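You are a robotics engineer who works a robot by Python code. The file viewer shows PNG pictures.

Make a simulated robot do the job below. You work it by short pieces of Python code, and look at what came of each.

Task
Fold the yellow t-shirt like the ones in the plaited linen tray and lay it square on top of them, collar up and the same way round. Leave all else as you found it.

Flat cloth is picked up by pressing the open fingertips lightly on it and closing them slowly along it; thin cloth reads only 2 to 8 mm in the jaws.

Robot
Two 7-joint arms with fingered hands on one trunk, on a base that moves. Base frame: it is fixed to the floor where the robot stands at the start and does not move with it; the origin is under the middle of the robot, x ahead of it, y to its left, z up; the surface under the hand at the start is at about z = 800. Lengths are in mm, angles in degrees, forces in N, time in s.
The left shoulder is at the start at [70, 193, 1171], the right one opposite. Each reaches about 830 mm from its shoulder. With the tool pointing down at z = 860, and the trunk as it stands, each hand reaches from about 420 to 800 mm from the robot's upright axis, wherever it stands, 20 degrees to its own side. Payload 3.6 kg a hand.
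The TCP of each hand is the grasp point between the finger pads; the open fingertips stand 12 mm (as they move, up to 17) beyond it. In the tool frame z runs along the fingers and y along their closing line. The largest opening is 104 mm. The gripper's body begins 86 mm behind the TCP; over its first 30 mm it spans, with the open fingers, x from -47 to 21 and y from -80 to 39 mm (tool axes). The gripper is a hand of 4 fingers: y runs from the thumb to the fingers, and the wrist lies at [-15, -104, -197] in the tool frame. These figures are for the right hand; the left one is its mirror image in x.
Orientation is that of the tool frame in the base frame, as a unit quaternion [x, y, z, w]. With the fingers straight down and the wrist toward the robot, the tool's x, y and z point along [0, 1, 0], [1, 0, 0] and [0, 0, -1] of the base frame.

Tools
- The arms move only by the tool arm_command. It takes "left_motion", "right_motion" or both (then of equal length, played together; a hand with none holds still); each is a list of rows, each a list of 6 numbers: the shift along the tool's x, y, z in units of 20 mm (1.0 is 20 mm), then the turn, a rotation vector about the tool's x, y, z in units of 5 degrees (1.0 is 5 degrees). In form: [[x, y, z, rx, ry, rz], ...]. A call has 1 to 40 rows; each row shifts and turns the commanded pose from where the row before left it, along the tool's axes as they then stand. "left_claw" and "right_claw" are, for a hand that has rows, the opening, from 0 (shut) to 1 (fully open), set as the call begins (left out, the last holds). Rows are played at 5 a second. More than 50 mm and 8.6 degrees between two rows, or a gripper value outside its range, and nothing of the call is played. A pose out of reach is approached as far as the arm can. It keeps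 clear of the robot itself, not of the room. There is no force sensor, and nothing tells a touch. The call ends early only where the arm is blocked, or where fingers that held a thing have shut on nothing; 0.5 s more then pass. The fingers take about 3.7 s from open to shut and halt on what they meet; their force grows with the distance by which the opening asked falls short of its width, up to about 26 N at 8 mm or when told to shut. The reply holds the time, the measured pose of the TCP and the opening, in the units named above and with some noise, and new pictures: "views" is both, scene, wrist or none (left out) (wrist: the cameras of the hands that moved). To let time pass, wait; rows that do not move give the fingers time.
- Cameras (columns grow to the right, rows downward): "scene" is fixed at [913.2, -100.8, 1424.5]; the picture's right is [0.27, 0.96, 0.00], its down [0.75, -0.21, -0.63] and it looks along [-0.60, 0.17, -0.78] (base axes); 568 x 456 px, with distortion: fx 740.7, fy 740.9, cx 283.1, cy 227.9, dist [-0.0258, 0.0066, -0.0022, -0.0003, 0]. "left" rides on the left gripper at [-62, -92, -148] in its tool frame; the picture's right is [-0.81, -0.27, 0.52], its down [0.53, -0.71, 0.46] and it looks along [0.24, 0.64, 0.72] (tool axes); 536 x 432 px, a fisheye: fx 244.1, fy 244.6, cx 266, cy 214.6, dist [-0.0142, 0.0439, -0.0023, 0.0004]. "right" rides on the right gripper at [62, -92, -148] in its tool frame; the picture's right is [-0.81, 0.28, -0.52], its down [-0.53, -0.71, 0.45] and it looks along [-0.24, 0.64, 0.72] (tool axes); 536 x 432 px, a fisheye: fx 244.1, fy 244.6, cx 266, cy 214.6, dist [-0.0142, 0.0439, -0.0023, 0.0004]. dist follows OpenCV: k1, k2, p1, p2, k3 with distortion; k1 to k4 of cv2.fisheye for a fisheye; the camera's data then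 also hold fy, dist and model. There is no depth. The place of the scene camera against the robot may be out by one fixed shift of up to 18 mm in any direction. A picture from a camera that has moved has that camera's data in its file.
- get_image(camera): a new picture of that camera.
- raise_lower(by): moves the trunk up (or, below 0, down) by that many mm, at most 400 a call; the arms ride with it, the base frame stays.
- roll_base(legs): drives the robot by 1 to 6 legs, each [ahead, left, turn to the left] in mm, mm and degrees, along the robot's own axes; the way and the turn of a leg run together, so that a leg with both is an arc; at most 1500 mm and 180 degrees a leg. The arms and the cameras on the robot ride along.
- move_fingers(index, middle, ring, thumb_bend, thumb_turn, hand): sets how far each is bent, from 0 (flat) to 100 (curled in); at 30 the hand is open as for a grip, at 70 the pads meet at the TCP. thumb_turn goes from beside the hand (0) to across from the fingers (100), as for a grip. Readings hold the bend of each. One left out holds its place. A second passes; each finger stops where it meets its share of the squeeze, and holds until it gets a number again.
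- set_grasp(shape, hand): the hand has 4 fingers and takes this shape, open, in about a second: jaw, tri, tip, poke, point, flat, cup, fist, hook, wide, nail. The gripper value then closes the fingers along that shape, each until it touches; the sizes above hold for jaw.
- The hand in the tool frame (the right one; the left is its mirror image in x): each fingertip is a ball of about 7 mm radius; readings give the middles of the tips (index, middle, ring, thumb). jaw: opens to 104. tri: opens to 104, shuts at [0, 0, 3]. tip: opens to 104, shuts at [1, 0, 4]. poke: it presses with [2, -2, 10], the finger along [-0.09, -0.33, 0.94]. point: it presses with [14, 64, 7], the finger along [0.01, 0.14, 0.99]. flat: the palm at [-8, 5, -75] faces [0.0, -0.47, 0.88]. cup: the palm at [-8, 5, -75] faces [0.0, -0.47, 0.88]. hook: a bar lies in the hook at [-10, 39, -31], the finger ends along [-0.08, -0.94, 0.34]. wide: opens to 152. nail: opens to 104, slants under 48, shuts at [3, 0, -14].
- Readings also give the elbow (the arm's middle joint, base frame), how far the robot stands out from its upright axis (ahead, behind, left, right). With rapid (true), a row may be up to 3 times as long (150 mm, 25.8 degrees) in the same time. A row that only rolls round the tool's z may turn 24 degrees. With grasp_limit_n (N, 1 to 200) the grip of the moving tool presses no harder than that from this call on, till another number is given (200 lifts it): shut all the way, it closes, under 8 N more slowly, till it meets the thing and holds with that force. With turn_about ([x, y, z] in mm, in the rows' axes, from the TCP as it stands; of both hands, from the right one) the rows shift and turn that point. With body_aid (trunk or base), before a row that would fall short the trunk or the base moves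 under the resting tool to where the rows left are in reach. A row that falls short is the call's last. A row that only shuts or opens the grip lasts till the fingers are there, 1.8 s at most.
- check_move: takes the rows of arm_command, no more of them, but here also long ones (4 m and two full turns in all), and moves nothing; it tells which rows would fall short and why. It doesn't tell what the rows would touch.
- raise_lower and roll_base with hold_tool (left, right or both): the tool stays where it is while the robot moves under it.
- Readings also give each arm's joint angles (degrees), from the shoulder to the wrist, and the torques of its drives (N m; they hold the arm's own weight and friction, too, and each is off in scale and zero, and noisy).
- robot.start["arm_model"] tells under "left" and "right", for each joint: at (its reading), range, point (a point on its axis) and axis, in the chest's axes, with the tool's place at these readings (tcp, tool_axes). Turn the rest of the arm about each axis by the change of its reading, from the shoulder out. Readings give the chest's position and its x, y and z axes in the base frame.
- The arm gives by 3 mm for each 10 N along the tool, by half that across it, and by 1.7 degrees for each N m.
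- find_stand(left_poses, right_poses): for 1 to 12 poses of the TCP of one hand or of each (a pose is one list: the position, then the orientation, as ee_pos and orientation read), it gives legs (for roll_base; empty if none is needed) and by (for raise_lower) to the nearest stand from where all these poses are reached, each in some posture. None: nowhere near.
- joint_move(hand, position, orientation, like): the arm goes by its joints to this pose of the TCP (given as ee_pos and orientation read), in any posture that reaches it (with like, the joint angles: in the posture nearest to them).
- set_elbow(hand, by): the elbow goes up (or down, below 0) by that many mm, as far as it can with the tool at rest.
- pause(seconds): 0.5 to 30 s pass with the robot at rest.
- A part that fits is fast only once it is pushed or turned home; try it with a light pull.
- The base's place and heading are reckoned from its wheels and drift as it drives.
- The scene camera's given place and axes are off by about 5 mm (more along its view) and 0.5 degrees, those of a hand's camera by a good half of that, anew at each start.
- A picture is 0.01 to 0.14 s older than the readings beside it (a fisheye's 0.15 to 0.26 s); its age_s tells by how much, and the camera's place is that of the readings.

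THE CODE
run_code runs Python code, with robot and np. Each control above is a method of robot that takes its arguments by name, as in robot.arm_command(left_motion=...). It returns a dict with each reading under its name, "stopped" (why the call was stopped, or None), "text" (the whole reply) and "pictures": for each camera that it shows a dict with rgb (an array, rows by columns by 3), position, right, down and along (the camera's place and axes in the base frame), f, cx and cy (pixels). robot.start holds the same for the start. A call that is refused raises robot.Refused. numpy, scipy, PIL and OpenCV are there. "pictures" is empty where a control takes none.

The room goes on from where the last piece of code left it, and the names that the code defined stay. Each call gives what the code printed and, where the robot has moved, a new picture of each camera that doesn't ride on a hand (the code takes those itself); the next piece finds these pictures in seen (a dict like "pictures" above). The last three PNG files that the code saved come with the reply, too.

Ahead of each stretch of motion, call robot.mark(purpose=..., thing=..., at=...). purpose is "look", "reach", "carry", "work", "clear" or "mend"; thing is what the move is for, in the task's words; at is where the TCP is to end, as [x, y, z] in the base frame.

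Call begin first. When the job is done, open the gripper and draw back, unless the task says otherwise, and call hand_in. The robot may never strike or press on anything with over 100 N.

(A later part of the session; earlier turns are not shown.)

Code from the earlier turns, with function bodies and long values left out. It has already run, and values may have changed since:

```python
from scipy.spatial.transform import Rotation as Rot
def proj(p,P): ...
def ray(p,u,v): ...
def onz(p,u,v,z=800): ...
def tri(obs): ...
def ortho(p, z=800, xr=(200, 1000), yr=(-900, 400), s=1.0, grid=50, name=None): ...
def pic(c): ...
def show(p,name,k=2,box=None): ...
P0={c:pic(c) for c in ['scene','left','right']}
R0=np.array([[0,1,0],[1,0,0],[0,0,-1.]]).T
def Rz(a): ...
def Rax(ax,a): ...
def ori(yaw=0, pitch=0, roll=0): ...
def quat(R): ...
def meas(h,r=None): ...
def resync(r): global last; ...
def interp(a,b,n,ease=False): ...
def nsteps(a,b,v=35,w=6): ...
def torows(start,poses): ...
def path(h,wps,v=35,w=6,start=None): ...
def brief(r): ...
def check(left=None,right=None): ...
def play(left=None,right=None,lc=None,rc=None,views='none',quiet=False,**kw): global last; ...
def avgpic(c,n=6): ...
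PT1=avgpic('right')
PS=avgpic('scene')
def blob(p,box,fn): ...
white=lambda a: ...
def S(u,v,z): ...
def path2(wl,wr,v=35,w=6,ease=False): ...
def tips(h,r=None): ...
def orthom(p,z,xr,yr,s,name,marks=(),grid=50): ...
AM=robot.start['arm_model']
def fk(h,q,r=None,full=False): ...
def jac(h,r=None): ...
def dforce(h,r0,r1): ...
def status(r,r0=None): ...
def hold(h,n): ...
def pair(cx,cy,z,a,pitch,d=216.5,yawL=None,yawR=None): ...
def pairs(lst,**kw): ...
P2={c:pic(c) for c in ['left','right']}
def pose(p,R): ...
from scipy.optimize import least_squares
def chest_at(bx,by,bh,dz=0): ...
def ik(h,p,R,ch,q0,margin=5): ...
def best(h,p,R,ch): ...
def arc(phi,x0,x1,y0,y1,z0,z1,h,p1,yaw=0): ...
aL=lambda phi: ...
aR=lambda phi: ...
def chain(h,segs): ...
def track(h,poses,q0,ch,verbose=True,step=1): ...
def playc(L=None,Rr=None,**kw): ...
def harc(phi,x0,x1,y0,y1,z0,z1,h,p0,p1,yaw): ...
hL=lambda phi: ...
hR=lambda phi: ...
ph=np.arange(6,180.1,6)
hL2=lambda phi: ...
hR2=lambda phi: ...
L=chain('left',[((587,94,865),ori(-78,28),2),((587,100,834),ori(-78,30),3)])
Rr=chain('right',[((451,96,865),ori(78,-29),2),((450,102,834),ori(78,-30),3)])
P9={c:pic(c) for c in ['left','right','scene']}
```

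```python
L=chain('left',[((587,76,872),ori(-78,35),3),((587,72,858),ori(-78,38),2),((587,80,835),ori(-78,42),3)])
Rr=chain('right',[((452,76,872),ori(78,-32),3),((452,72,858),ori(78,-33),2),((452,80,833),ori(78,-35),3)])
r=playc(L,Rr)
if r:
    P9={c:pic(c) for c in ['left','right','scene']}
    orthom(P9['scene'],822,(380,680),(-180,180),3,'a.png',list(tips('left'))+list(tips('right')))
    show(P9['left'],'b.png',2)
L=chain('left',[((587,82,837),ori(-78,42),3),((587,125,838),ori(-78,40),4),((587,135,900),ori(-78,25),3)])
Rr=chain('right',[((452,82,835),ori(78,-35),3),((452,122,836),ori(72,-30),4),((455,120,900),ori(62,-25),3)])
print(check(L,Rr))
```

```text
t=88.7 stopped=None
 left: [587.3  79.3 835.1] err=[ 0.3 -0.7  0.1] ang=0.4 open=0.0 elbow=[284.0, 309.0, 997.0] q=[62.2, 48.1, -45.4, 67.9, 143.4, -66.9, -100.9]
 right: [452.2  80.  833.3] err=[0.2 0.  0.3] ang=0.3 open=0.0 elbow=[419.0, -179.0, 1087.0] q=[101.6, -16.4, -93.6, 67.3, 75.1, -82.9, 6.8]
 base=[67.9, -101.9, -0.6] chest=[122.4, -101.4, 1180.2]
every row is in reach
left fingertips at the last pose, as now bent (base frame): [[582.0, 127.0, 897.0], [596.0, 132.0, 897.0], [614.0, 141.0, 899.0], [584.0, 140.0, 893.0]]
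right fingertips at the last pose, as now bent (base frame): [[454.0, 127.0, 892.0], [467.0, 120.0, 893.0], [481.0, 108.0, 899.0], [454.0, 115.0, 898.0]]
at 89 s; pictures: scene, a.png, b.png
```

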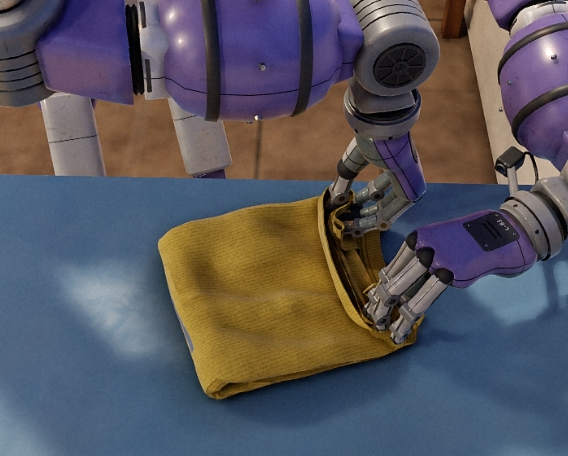

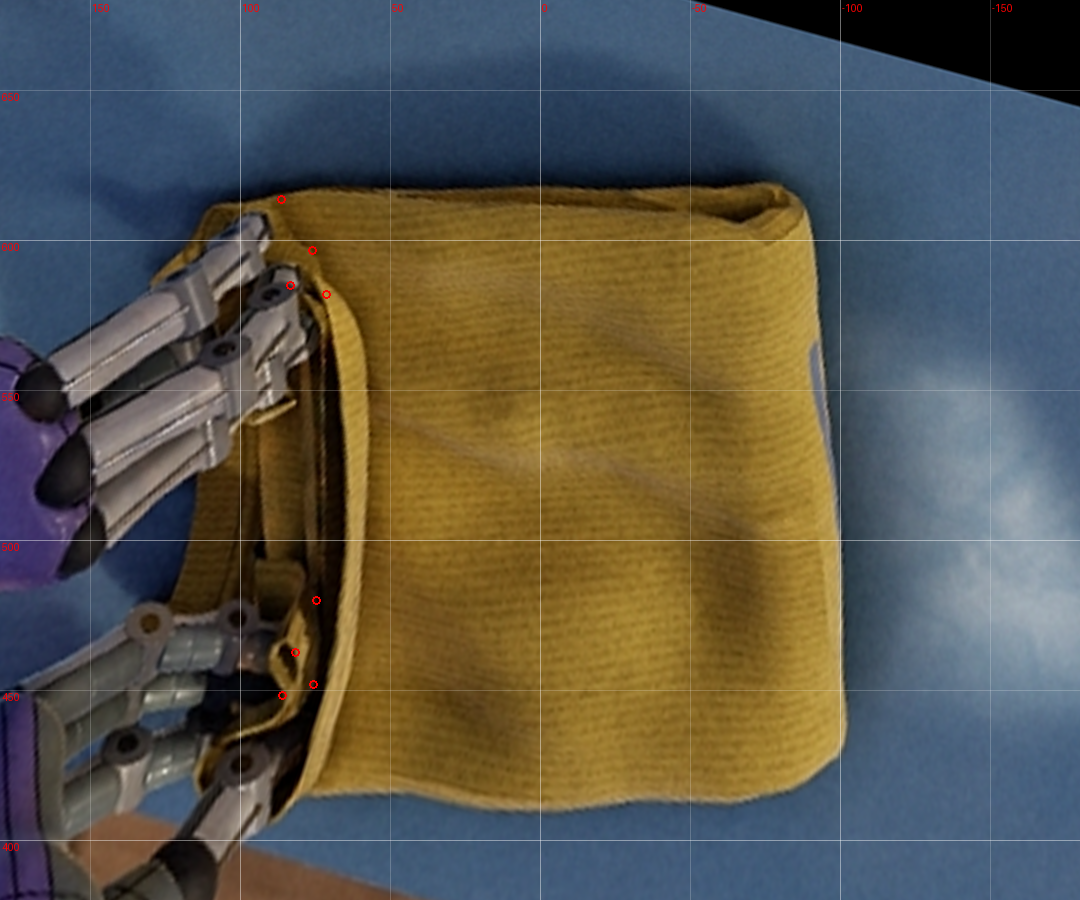

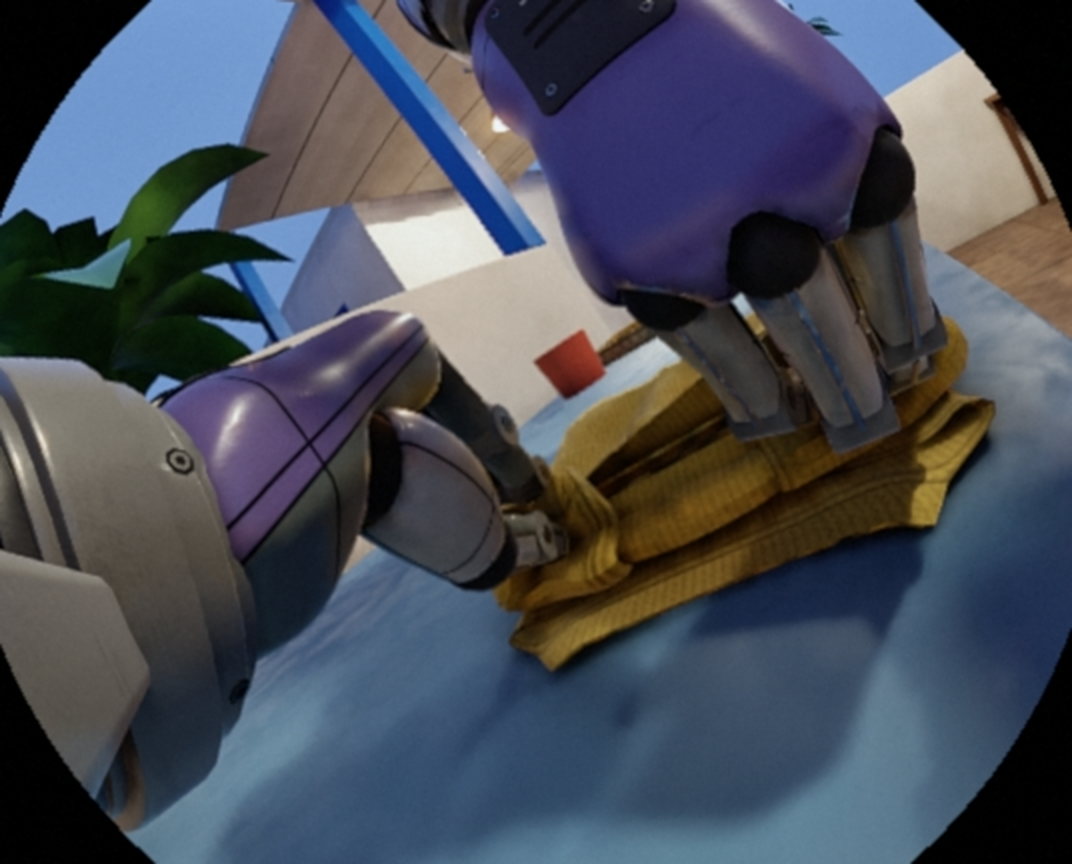

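```python
robot.mark(purpose='mend',thing='yellow t-shirt, roll the half fold back so the hem is flush',at=[452,66,836])
way=[((55,905),30,4),((-10,965),22,4),((-85,985),15,4),((-110,960),15,2)]
L=chain('left',[((589,y,z),ori(-78,p),n) for (y,z),p,n in way])
Rr=chain('right',[((455,y+2,z),ori(78,-p),n) for (y,z),p,n in way])
r=playc(L,Rr)
if r:
    P9={c:pic(c) for c in ['left','right','scene']}
    orthom(P9['scene'],815,(380,680),(-220,180),2.5,'a.png')
    show(P9['right'],'b.png',2)
```

```text
t=92.2 stopped=None
 left: [ 587.9 -110.1  960.1] err=[-1.1 -0.1  0.1] ang=0.3 open=0.0 elbow=[388.0, 264.0, 1087.0] q=[96.8, 38.6, -69.9, 98.5, 97.3, -50.8, -28.7]
 right: [ 455.1 -108.   960. ] err=[0.1 0.  0. ] ang=0.6 open=0.0 elbow=[412.0, -438.0, 1114.0] q=[104.5, 32.2, -73.9, 120.5, 81.9, -81.7, 8.2]
 base=[67.9, -101.9, -0.6] chest=[122.3, -101.2, 1180.7]
at 92 s; pictures: scene, a.png, b.png
```

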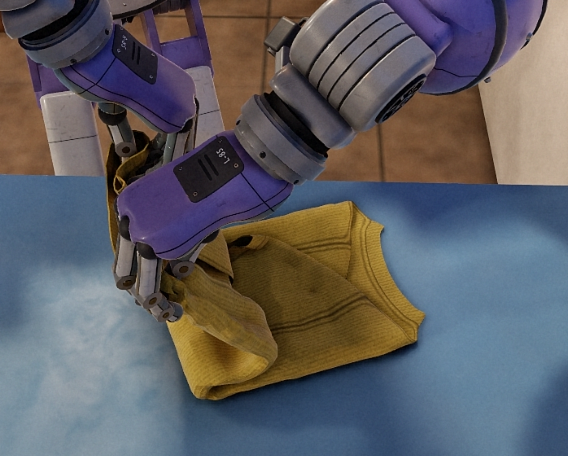

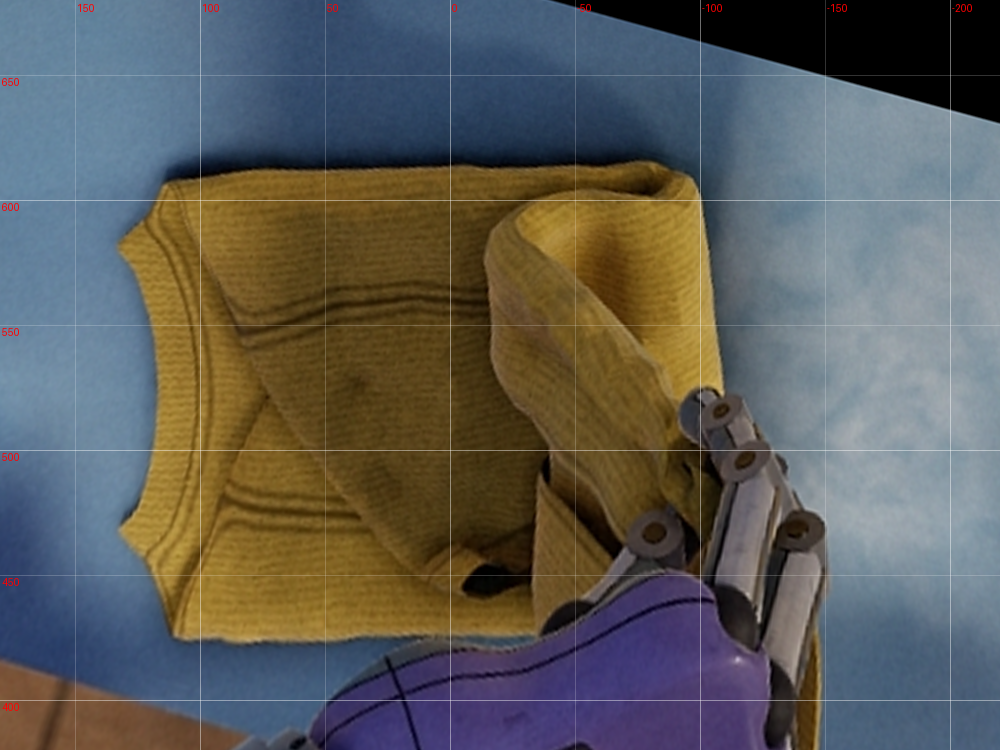

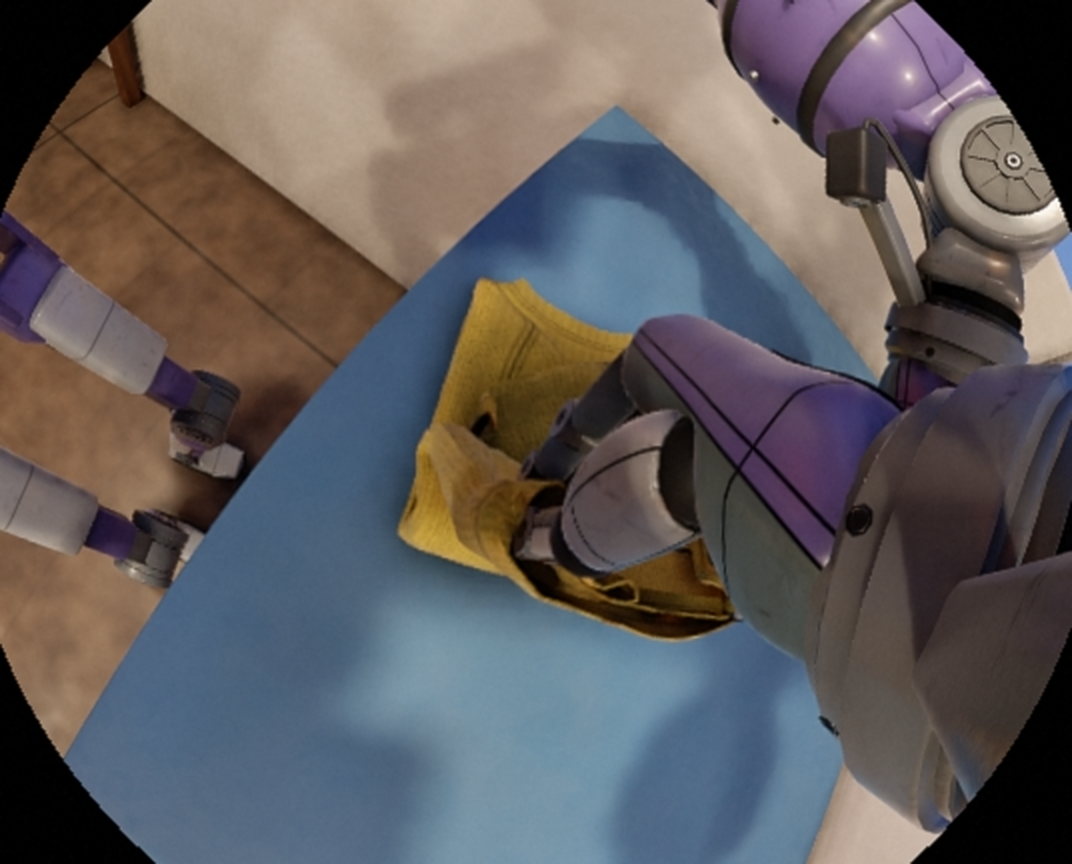

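```python
way=[((-140,995),10,2),((-185,990),8,3),((-195,965),8,2)]
L=chain('left',[((590,y,z),ori(-78,p),n) for (y,z),p,n in way])
Rr=chain('right',[((456,y+2,z),ori(78,-p),n) for (y,z),p,n in way])
r=playc(L,Rr)
if r:
    P9={c:pic(c) for c in ['left','right','scene']}
    orthom(P9['scene'],815,(380,680),(-220,180),2.5,'a.png')
    show(P9['right'],'b.png',2)
```

```text
t=94.3 stopped=None
 left: [ 589.2 -195.3  965.5] err=[-0.8 -0.3  0.5] ang=0.3 open=0.0 elbow=[433.0, 186.0, 1110.0] q=[104.5, 22.9, -76.4, 90.8, 88.6, -54.2, -15.4]
 right: [ 456.2 -193.   964.6] err=[ 0.2  0.  -0.4] ang=0.3 open=0.0 elbow=[339.0, -528.0, 1114.0] q=[98.6, 53.1, -67.2, 127.8, 88.4, -74.0, -6.1]
 base=[67.9, -101.9, -0.6] chest=[122.2, -101.6, 1181.5]
at 95 s; pictures: scene, a.png, b.png
```

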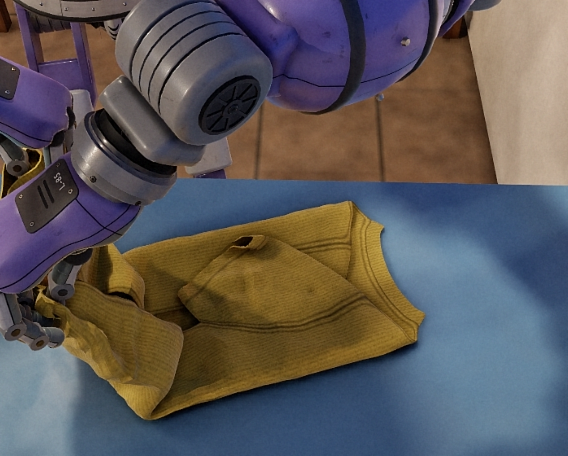

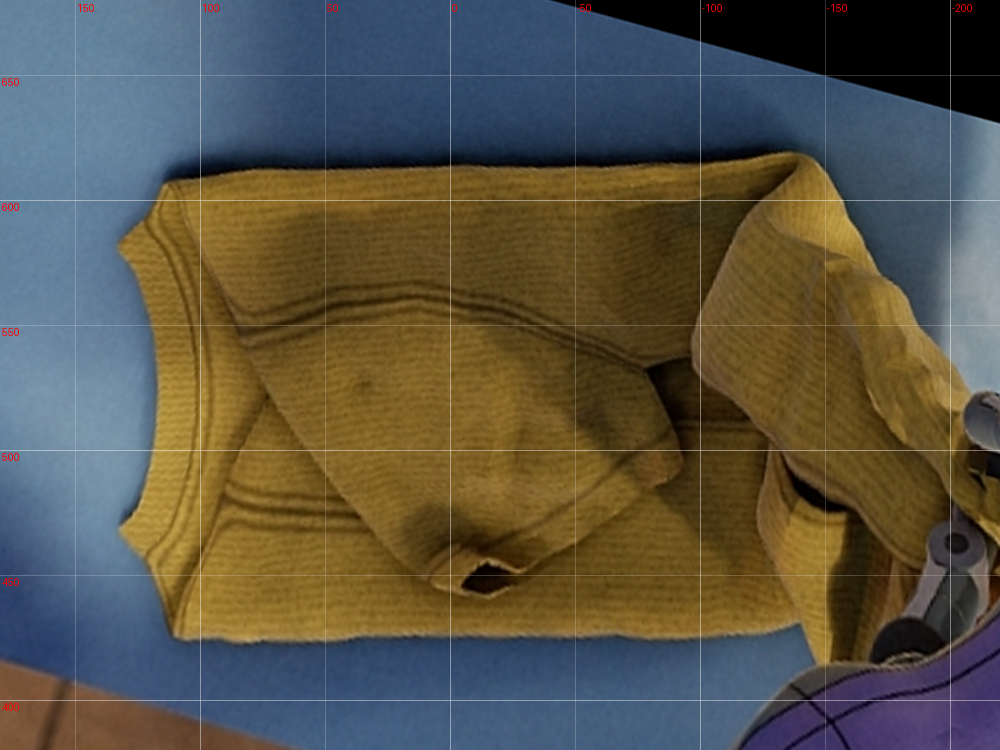

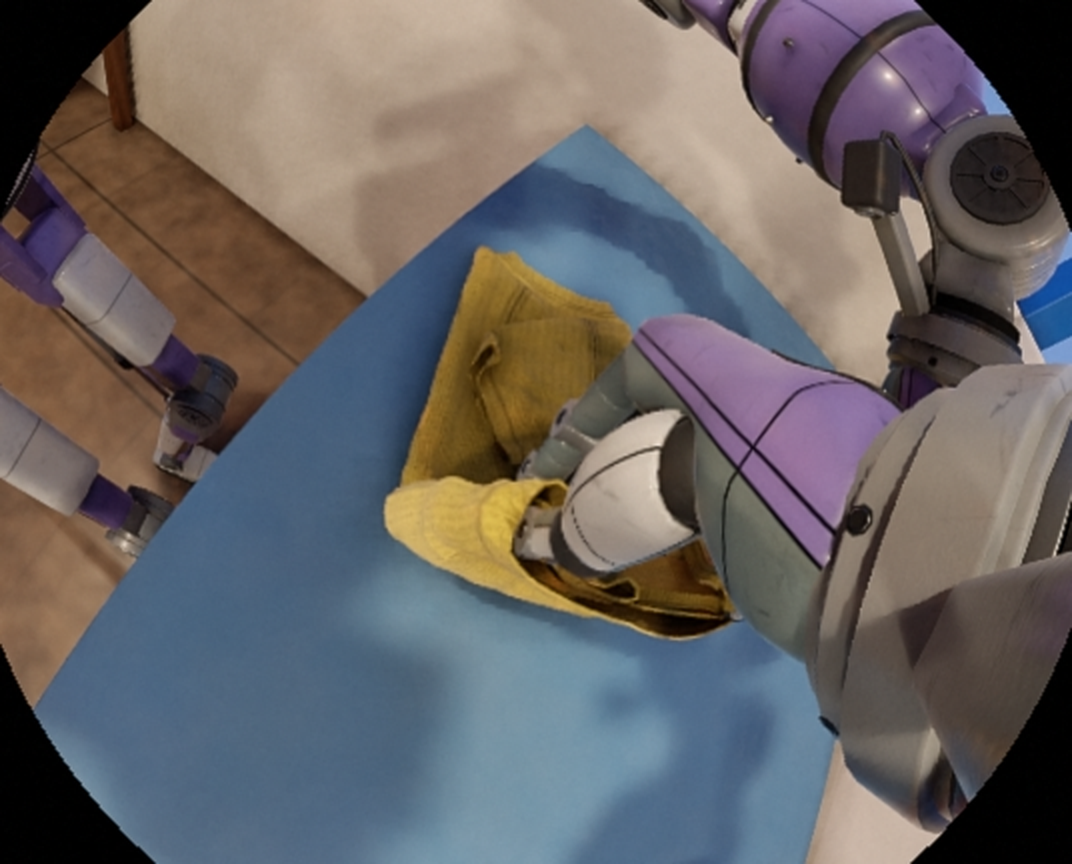

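```python
robot.mark(purpose='work',thing='yellow t-shirt, fold the hem up to the shoulders',at=[453,74,835])
way=[((-150,988),12,3),((-100,988),16,3),((-45,976),22,3),((10,940),28,4),((47,888),34,4),((66,835),40,4)]
L=chain('left',[((589,y-8*i/5,z),ori(-78,p),n) for i,((y,z),p,n) in enumerate(way)])
Rr=chain('right',[((455-0.4*i,y+2+6*i/5,z),ori(78,-min(p,35)),n) for i,((y,z),p,n) in enumerate(way)])
r=playc(L,Rr)
if r:
    P9={c:pic(c) for c in ['left','right','scene']}
    orthom(P9['scene'],822,(380,680),(-180,180),3,'a.png',list(tips('left'))+list(tips('right')))
    show(P9['left'],'b.png',2);show(P9['right'],'c.png',2)
```

```text
t=99.6 stopped=None
 left: [589.   57.7 834.7] err=[ 0.  -0.3 -0.3] ang=0.5 open=0.0 elbow=[286.0, 305.0, 994.0] q=[62.0, 47.1, -45.2, 71.4, 139.4, -63.1, -97.4]
 right: [453.6  73.6 834.1] err=[ 0.6 -0.4 -0.9] ang=0.2 open=0.0 elbow=[421.0, -185.0, 1087.0] q=[101.5, -15.1, -93.4, 68.9, 74.6, -83.3, 7.1]
 base=[67.9, -101.9, -0.6] chest=[122.3, -101.6, 1180.7]
at 100 s; pictures: scene, a.png, b.png, c.png
```

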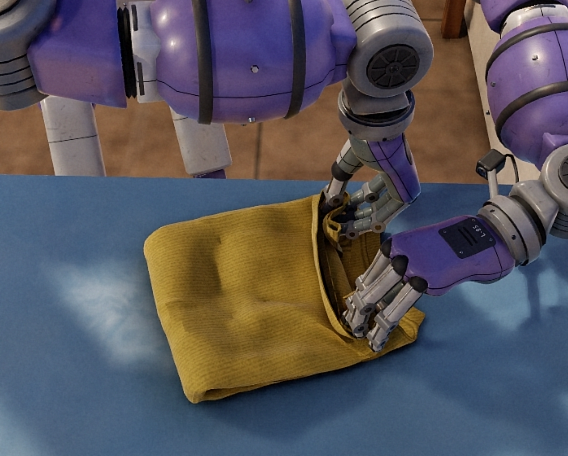

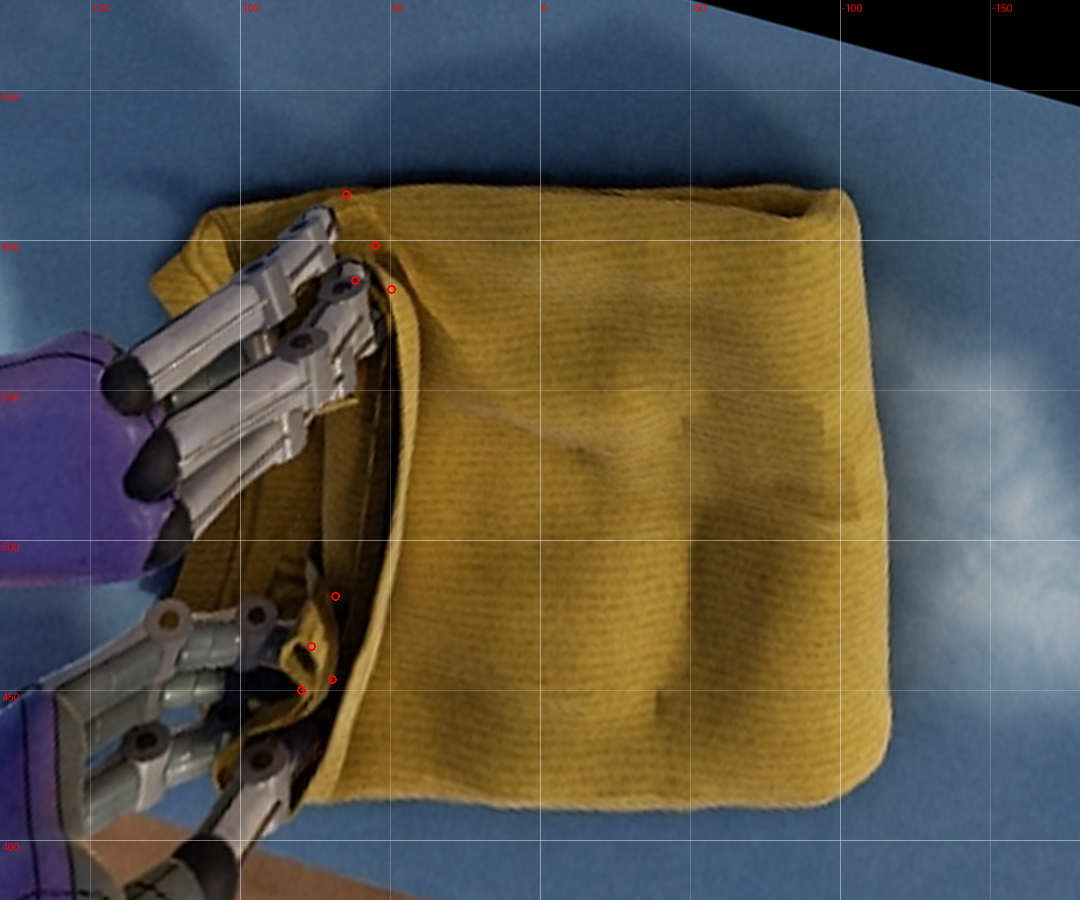

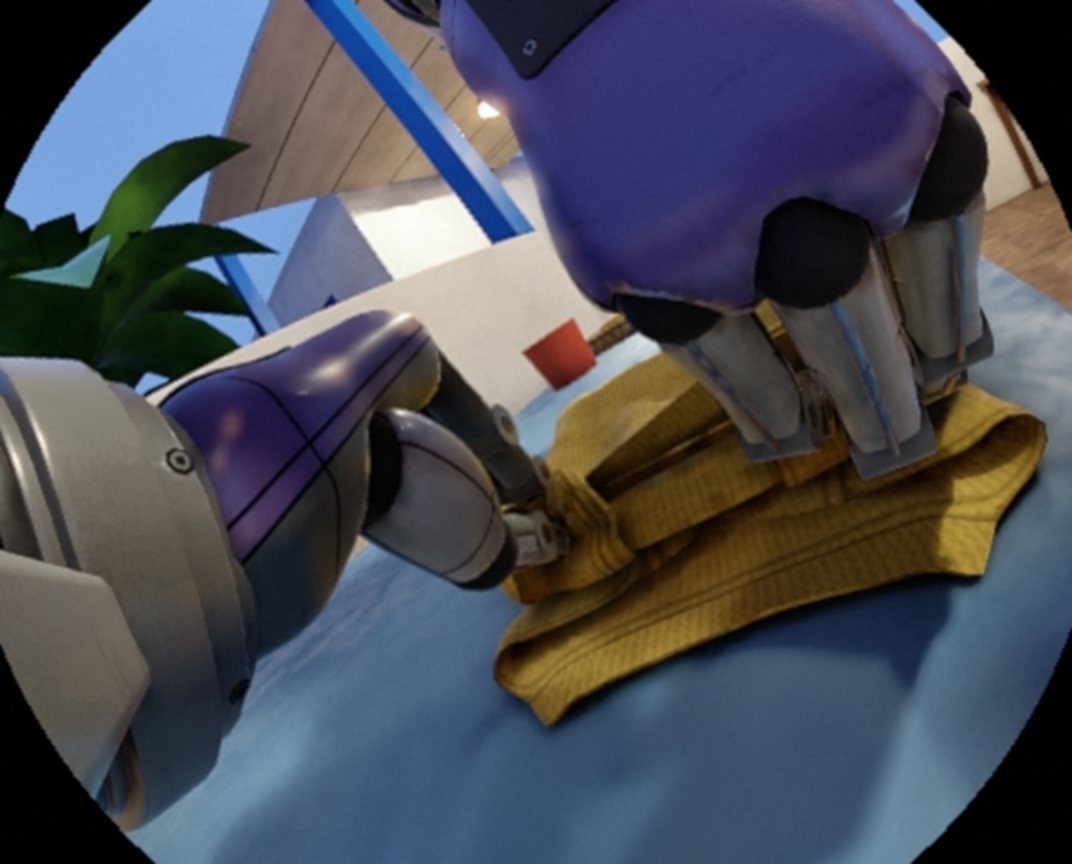

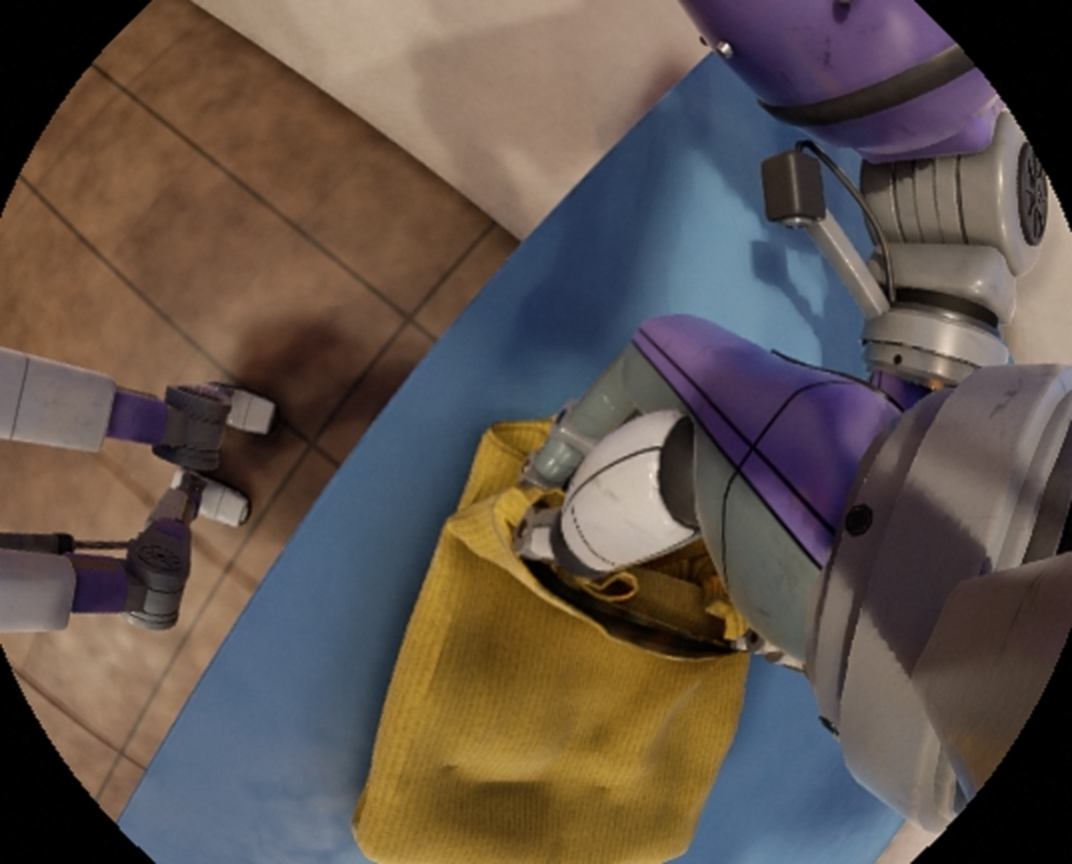

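```python
robot.mark(purpose='clear',thing='yellow t-shirt',at=[455,120,900])
L=chain('left',[((589,60,836),ori(-78,40),3),((589,118,835),ori(-78,36),5),((589,135,895),ori(-78,20),3)])
Rr=chain('right',[((453,76,835),ori(78,-35),3),((452,122,833),ori(72,-28),5),((455,122,895),ori(62,-25),3)])
r=playc(L,Rr,lc=0.2,rc=0.2)
if r:
    P10={c:pic(c) for c in ['left','right','scene']}
    orthom(P10['scene'],822,(380,680),(-180,180),3,'a.png')
    show(P10['left'],'b.png',2);show(P10['right'],'c.png',2)
```

```text
t=103.0 stopped=None
 left: [589.8 135.2 894.8] err=[ 0.8  0.2 -0.2] ang=0.1 open=20.5 elbow=[285.0, 349.0, 1066.0] q=[76.1, 59.8, -51.7, 81.1, 125.4, -66.2, -76.7]
 right: [455.9 122.  895.3] err=[0.9 0.  0.3] ang=0.4 open=19.8 elbow=[426.0, -183.0, 1111.0] q=[105.9, -15.7, -86.8, 73.1, 72.0, -81.7, 26.3]
 base=[67.9, -101.9, -0.6] chest=[122.5, -101.5, 1179.8]
at 103 s; pictures: scene, a.png, b.png, c.png
```

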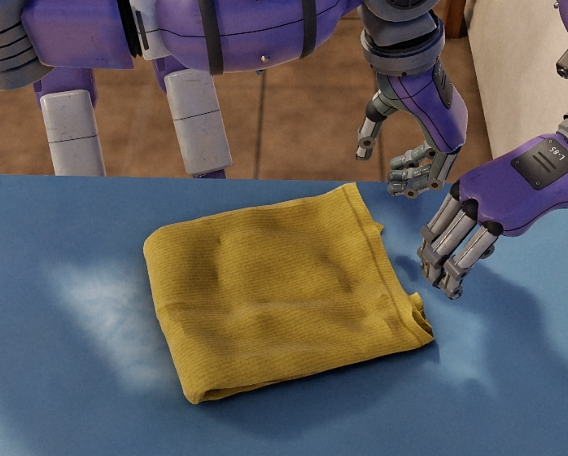

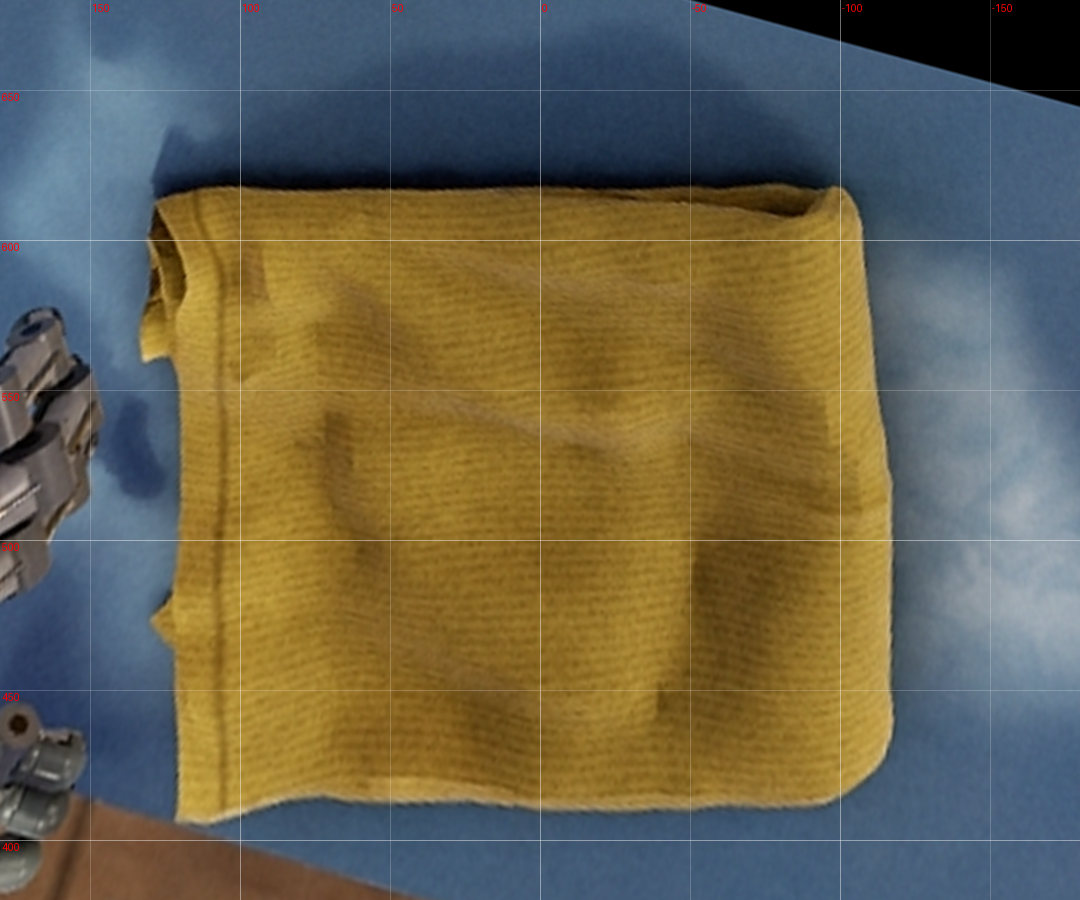

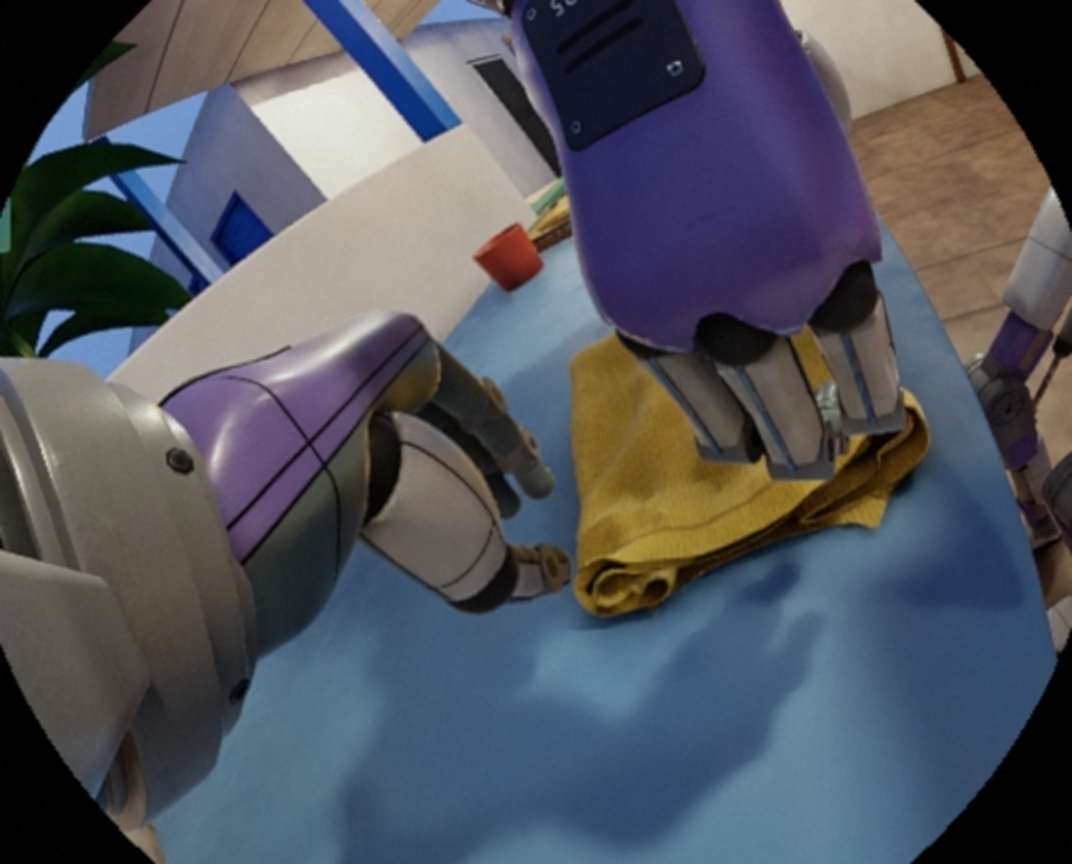

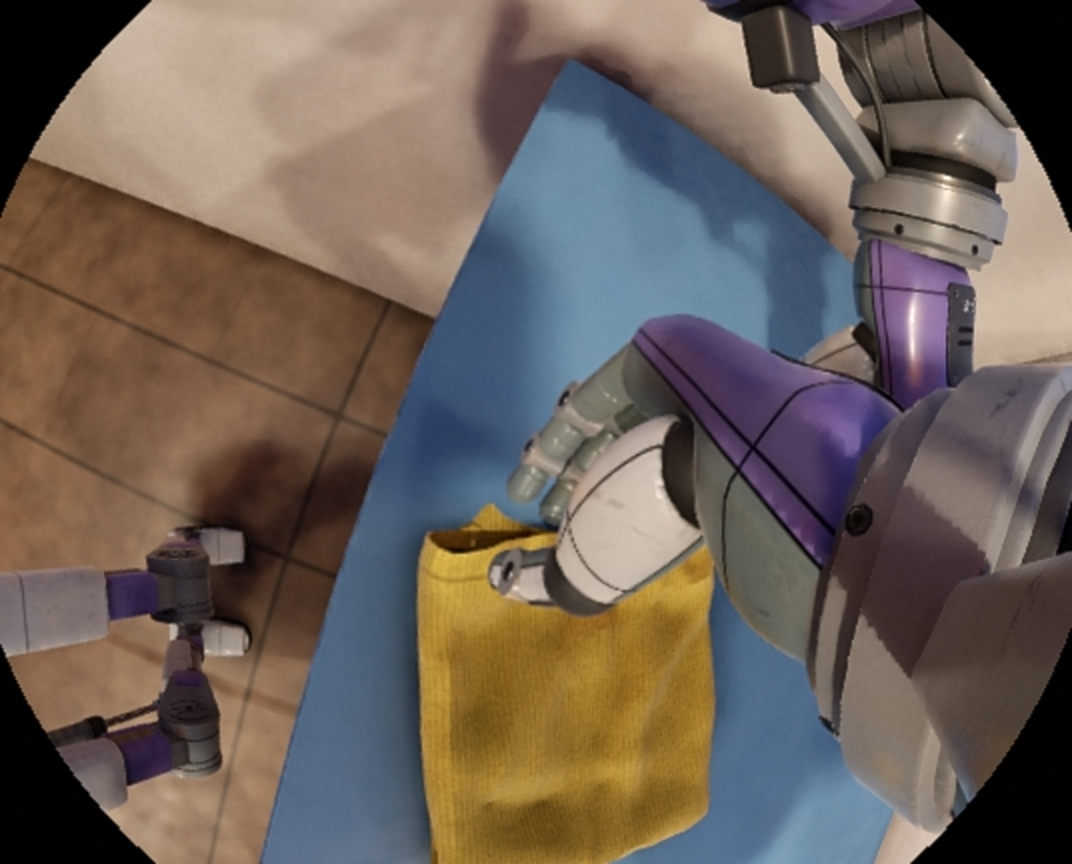

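```python
print('stool legs',onz(P0['scene'],36,32,0).round(),onz(P0['scene'],5,31,0).round())
print('left table leg/post',onz(P2['left'] if False else PS,452,37,0).round())
for uv in [(438,408),(400,430),(270,166),(332,147),(355,146),(420,330),(345,98)]: print(uv,onz(PT1,*uv,0).round())
ortho(PT1,z=0,xr=(-900,1500),yr=(-2400,0),s=0.45,grid=200,name='a.png')
ortho(PS,z=0,xr=(-1200,600),yr=(-1000,1000),s=0.45,grid=200,name='b.png')
show(PT1,'c.png',4,box=(300,260,536,432))
```

```text
stool legs [-1152.  -333.     0.] [-1183.  -427.     0.]
left table leg/post [-779.  914.    0.]
(438, 408) [-2284. -1635.     0.]
(400, 430) [-1590. -1145.     0.]
(270, 166) [  726. -2014.     0.]
(332, 147) [  528. -3121.     0.]
(355, 146) [  339. -3732.     0.]
(420, 330) [-1522. -2192.     0.]
(345, 98) [ 1077. -5142.     0.]
at 103 s; pictures: a.png, b.png, c.png
```

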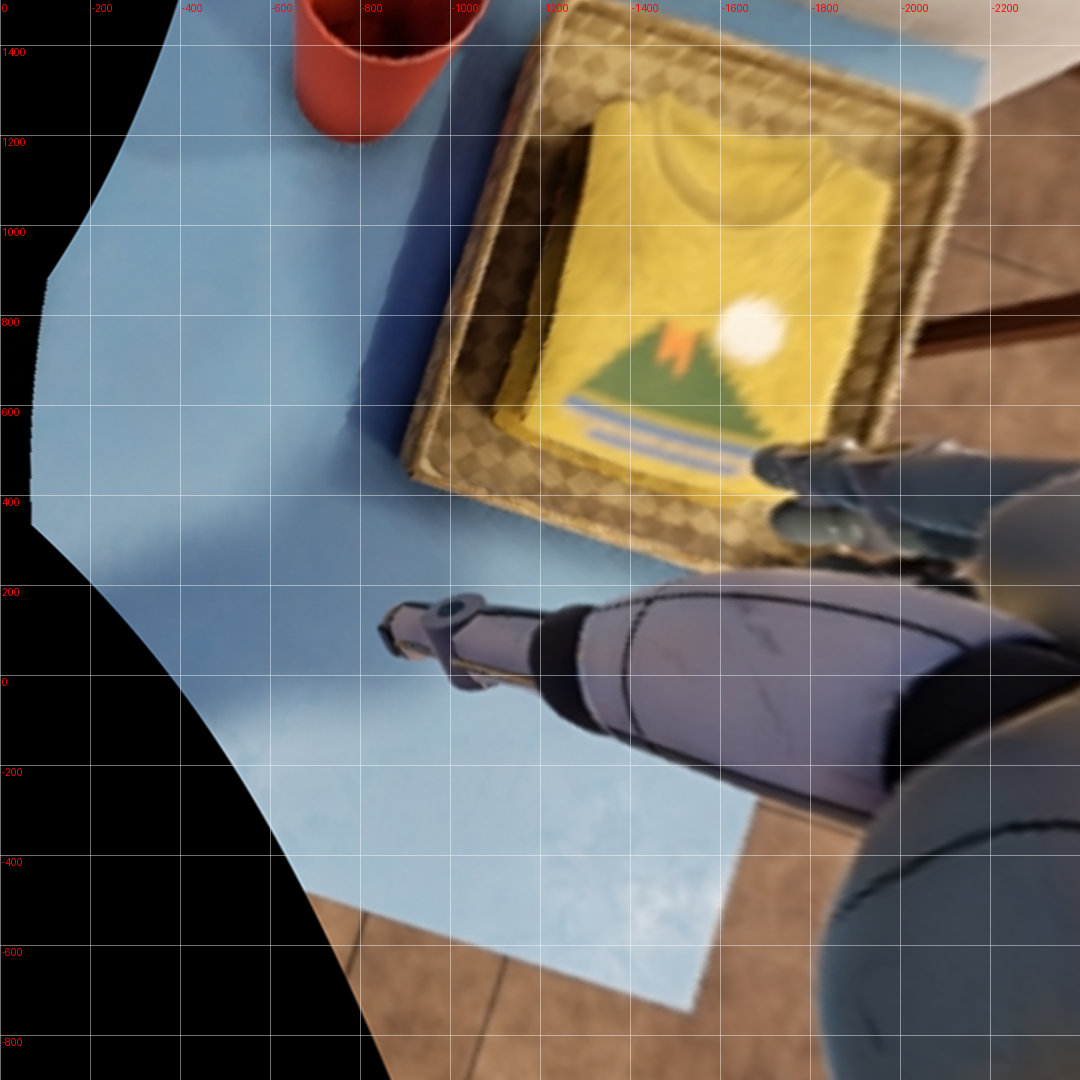

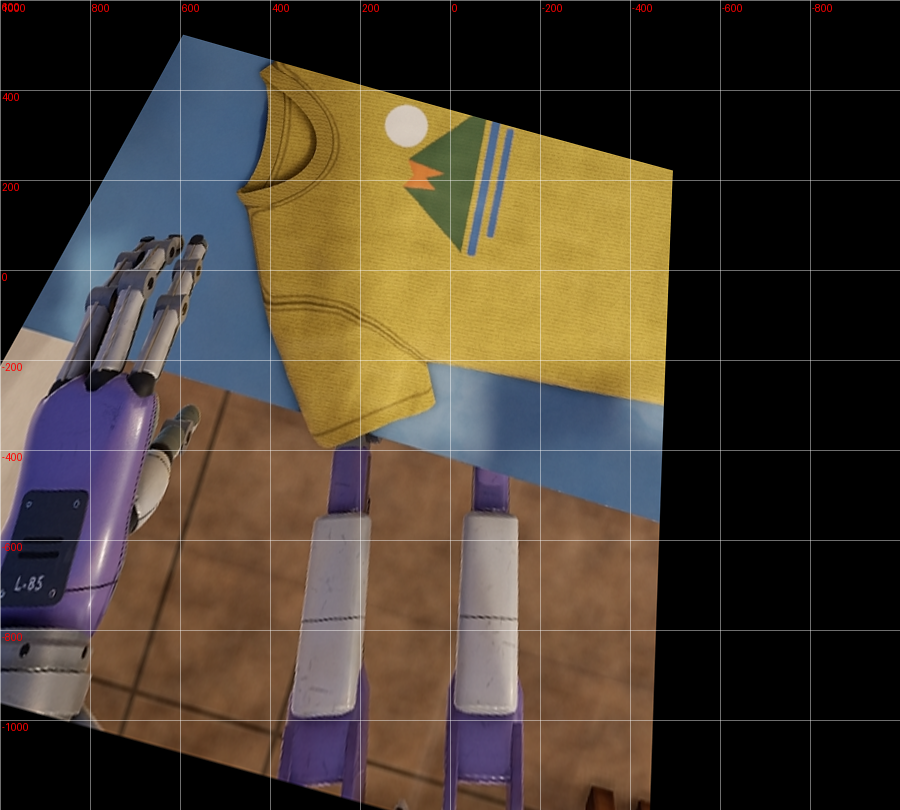

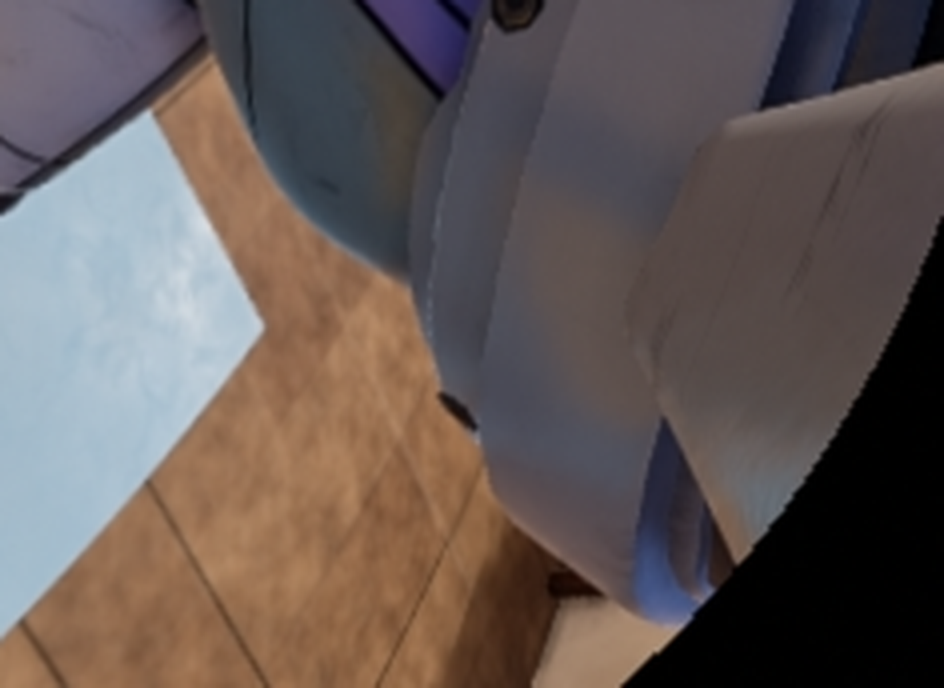

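```python
def duo(cx,cy,z,psi,th,d=68,tau=20):
    w=np.array([-np.sin(np.radians(psi)),np.cos(np.radians(psi)),0]);c=np.array([cx,cy,z],float)
    B=Rz(psi)@Rax([0,1,0],-th)
    return (c+d*w,B@Rz(-tau)@R0),(c-d*w,B@Rz(tau)@R0)
def margin(h,q):
    rg=np.array(AM[h]['range']);return np.minimum(q-rg[:,0],rg[:,1]-q).min()
for b in [(68,-102,-0.6),(68,-102,-25),(90,0,-25),(100,50,-35),(60,-50,-35),(100,0,-45)]:
    chb=chest_at(*b);print(b,'n',round(b[0]*.956-b[1]*.292))
    for th in [0,-15]:
        ps=duo(523,-98,820,-90,th)
        for h,p,s in zip(['left','right'],ps,[[97,38,-70,98,97,-50,-29],[95,20,-80,110,60,-90,120]]):
            q,e=ik(h,p[0],p[1],chb,np.array(s,float),margin=8)
            print('   ',th,h,q.round(),round(e,1),'elbow',fk(h,q,chb,True)[2][3].round())
```

```text
(68, -102, -0.6) n 95
    0 left [ 93.  21. -76.  66. 103. -72. -74.] 0.0 elbow [ 415.  172. 1053.]
    0 right [ 109.    2. -109.   97.   73. -107.  164.] 23.2 elbow [ 441. -281. 1113.]
    -15 left [ 99.  15. -83.  63.  96. -77. -64.] 0.0 elbow [ 432.  137. 1076.]
    -15 right [  97.   16.  -95.  111.   58. -107.  164.] 12.4 elbow [ 419. -355. 1057.]
(68, -102, -25) n 95
    0 left [ 84.  60. -71.  92. 107. -61. -67.] 0.0 elbow [ 458.  211. 1079.]
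    0 right [ 101.  -15. -105.   92.   57. -107.  153.] 29.7 elbow [ 346. -326. 1080.]
    -15 left [ 93.  54. -79.  91.  97. -70. -52.] 0.0 elbow [ 481.  176. 1089.]
    -15 right [  95.  -12.  -97.   93.   52. -107.  150.] 0.0 elbow [ 334. -339. 1049.]
(90, 0, -25) n 86
    0 left [ 88.  47. -75.  91.  99. -57. -53.] 0.0 elbow [ 507.  248. 1063.]
    0 right [ 108.   -6. -112.  103.   62. -107.  158.] 0.0 elbow [ 368. -276. 1111.]
    -15 left [ 96.  40. -82.  86.  93. -68. -41.] 0.0 elbow [ 526.  203. 1079.]
    -15 right [  95.    8.  -96.  110.   50. -107.  148.] 0.0 elbow [ 324. -337. 1047.]
(100, 50, -35) n 81
    0 left [ 87.  55. -76.  97.  96. -52. -44.] 0.0 elbow [ 547.  263. 1073.]
    0 right [ 106.   -6. -110.  103.   55. -107.  148.] 0.0 elbow [ 323. -270. 1099.]
    -15 left [ 95.  47. -81.  92.  91. -65. -34.] 0.0 elbow [ 562.  215. 1083.]
    -15 right [  93.    7.  -94.  109.   45. -105.  137.] 0.0 elbow [ 272. -316. 1039.]
(60, -50, -35) n 72
    0 left [ 82.  68. -71.  95. 109. -54. -63.] 0.0 elbow [ 484.  226. 1094.]
    0 right [  97.  -15. -102.   91.   47. -107.  141.] 30.4 elbow [ 289. -315. 1061.]
    -15 left [ 91.  61. -78.  93.  97. -66. -48.] 0.0 elbow [ 504.  188. 1096.]
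    -15 right [  93.  -13.  -95.   91.   47. -105.  139.] 0.0 elbow [ 280. -320. 1042.]
(100, 0, -45) n 96
    0 left [ 81.  79. -78. 108. 106. -42. -52.] 0.0 elbow [ 548.  248. 1124.]
    0 right [  97.  -15. -105.   98.   45. -107.  139.] 24.4 elbow [ 280. -301. 1062.]
    -15 left [ 88.  71. -79. 105.  94. -59. -35.] 0.0 elbow [ 566.  209. 1112.]
    -15 right [  93.  -11.  -98.   99.   45. -105.  135.] 0.0 elbow [ 265. -312. 1039.]
at 103 s; pictures: none, as the robot has not moved
```

```python
def ikm(h,p,R,ch,q0):
    rg=np.array(AM[h]['range']);lo=rg[:,0]+1;hi=rg[:,1]-1;mid=(lo+hi)/2;half=(hi-lo)/2
    def f(q):
        a,B=fk(h,q,ch)
        m=np.minimum(q-rg[:,0],rg[:,1]-q)
        return np.r_[a-p,200*Rot.from_matrix(R.T@B).as_rotvec(),0.02*np.maximum(0,35-m)**1.3]
    s=least_squares(f,np.clip(q0,lo+.1,hi-.1),bounds=(lo,hi),max_nfev=50)
    return s.x,np.linalg.norm(s.fun[:6])
res=[]
for by in [0,80,160,240]:
  for nn in [60,110]:
    for bh in [-20,-35,-50,-65]:
        bx=(nn+by*.292)/.956
        chb=chest_at(bx,by,bh);ps=duo(523,-80,815,-90,0,tau=20)
        qs=[ikm(h,p[0],p[1],chb,np.array(s,float)) for h,p,s in zip(['left','right'],ps,[[90,45,-75,90,97,-50,-45],[100,5,-100,105,55,-100,145]])]
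        res.append((min(margin('left',qs[0][0]),margin('right',qs[1][0])),round(bx),by,bh,round(qs[0][1]+qs[1][1],1),qs[0][0].round(),qs[1][0].round()))
for x in sorted(res,key=lambda x:-x[0]+x[4])[:14]: print(x)
```

```text
(np.float64(27.28499185691001), 136, 240, -50, np.float64(0.0), array([ 88.,  49., -76.,  91.,  85., -47., -26.]), array([ 115.,    5., -117.,  106.,   48.,  -88.,  131.]))
(np.float64(25.327001747803266), 188, 240, -50, np.float64(0.0), array([ 86.,  48., -77., 101.,  75., -47., -12.]), array([ 117.,   11., -121.,  117.,   46.,  -90.,  138.]))
(np.float64(23.875807235641332), 136, 240, -35, np.float64(0.0), array([100.,  26., -91.,  76.,  97., -45., -34.]), array([ 116.,   22., -121.,  117.,   48.,  -91.,  141.]))
(np.float64(21.50494638904417), 188, 240, -65, np.float64(0.0), array([ 75.,  70., -70., 112.,  73., -40.,  -6.]), array([ 110.,   -1., -113.,  107.,   42.,  -90.,  123.]))
(np.float64(21.066580036462113), 112, 160, -35, np.float64(0.0), array([ 89.,  39., -76.,  86.,  91., -53., -38.]), array([ 117.,    6., -120.,  111.,   56.,  -94.,  148.]))
(np.float64(19.258050617798755), 164, 160, -50, np.float64(0.0), array([ 81.,  63., -74., 110.,  80., -44., -19.]), array([ 114.,   -4., -118.,  113.,   52.,  -96.,  144.]))
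(np.float64(16.262341729666744), 188, 240, -35, np.float64(0.0), array([ 97.,  27., -89.,  87.,  84., -45., -20.]), array([ 115.,   28., -122.,  128.,   43.,  -96.,  145.]))
(np.float64(16.22124652558711), 136, 240, -65, np.float64(0.0), array([ 69.,  70., -60., 102.,  85., -42., -22.]), array([ 103.,   -7., -106.,   94.,   39.,  -91.,  113.]))
(np.float64(16.087094287175987), 164, 160, -35, np.float64(0.0), array([ 88.,  41., -79.,  98.,  82., -50., -25.]), array([ 115.,   10., -121.,  122.,   53.,  -99.,  155.]))
(np.float64(15.999365657453296), 136, 240, -20, np.float64(0.0), array([100.,   2., -90.,  54., 102., -51., -48.]), array([ 114.,   41., -121.,  128.,   44.,  -97.,  146.]))
(np.float64(15.545378246083772), 112, 160, -20, np.float64(0.0), array([ 98.,  17., -88.,  69., 100., -52., -48.]), array([ 115.,   24., -120.,  122.,   54.,  -99.,  156.]))
(np.float64(15.361739882365974), 112, 160, -50, np.float64(0.0), array([ 79.,  62., -69.,  99.,  90., -47., -33.]), array([ 112.,   -8., -115.,  100.,   52.,  -93.,  136.]))
(np.float64(15.084366116052212), 87, 80, -35, np.float64(0.0), array([ 87.,  52., -75.,  92.,  97., -52., -47.]), array([ 113.,   -8., -116.,  101.,   61.,  -98.,  150.]))
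(np.float64(13.14520143972662), 139, 80, -35, np.float64(0.1), array([ 85.,  54., -77., 104.,  89., -49., -35.]), array([ 113.,   -5., -118.,  113.,   60., -102.,  159.]))
at 103 s; pictures: none, as the robot has not moved
```

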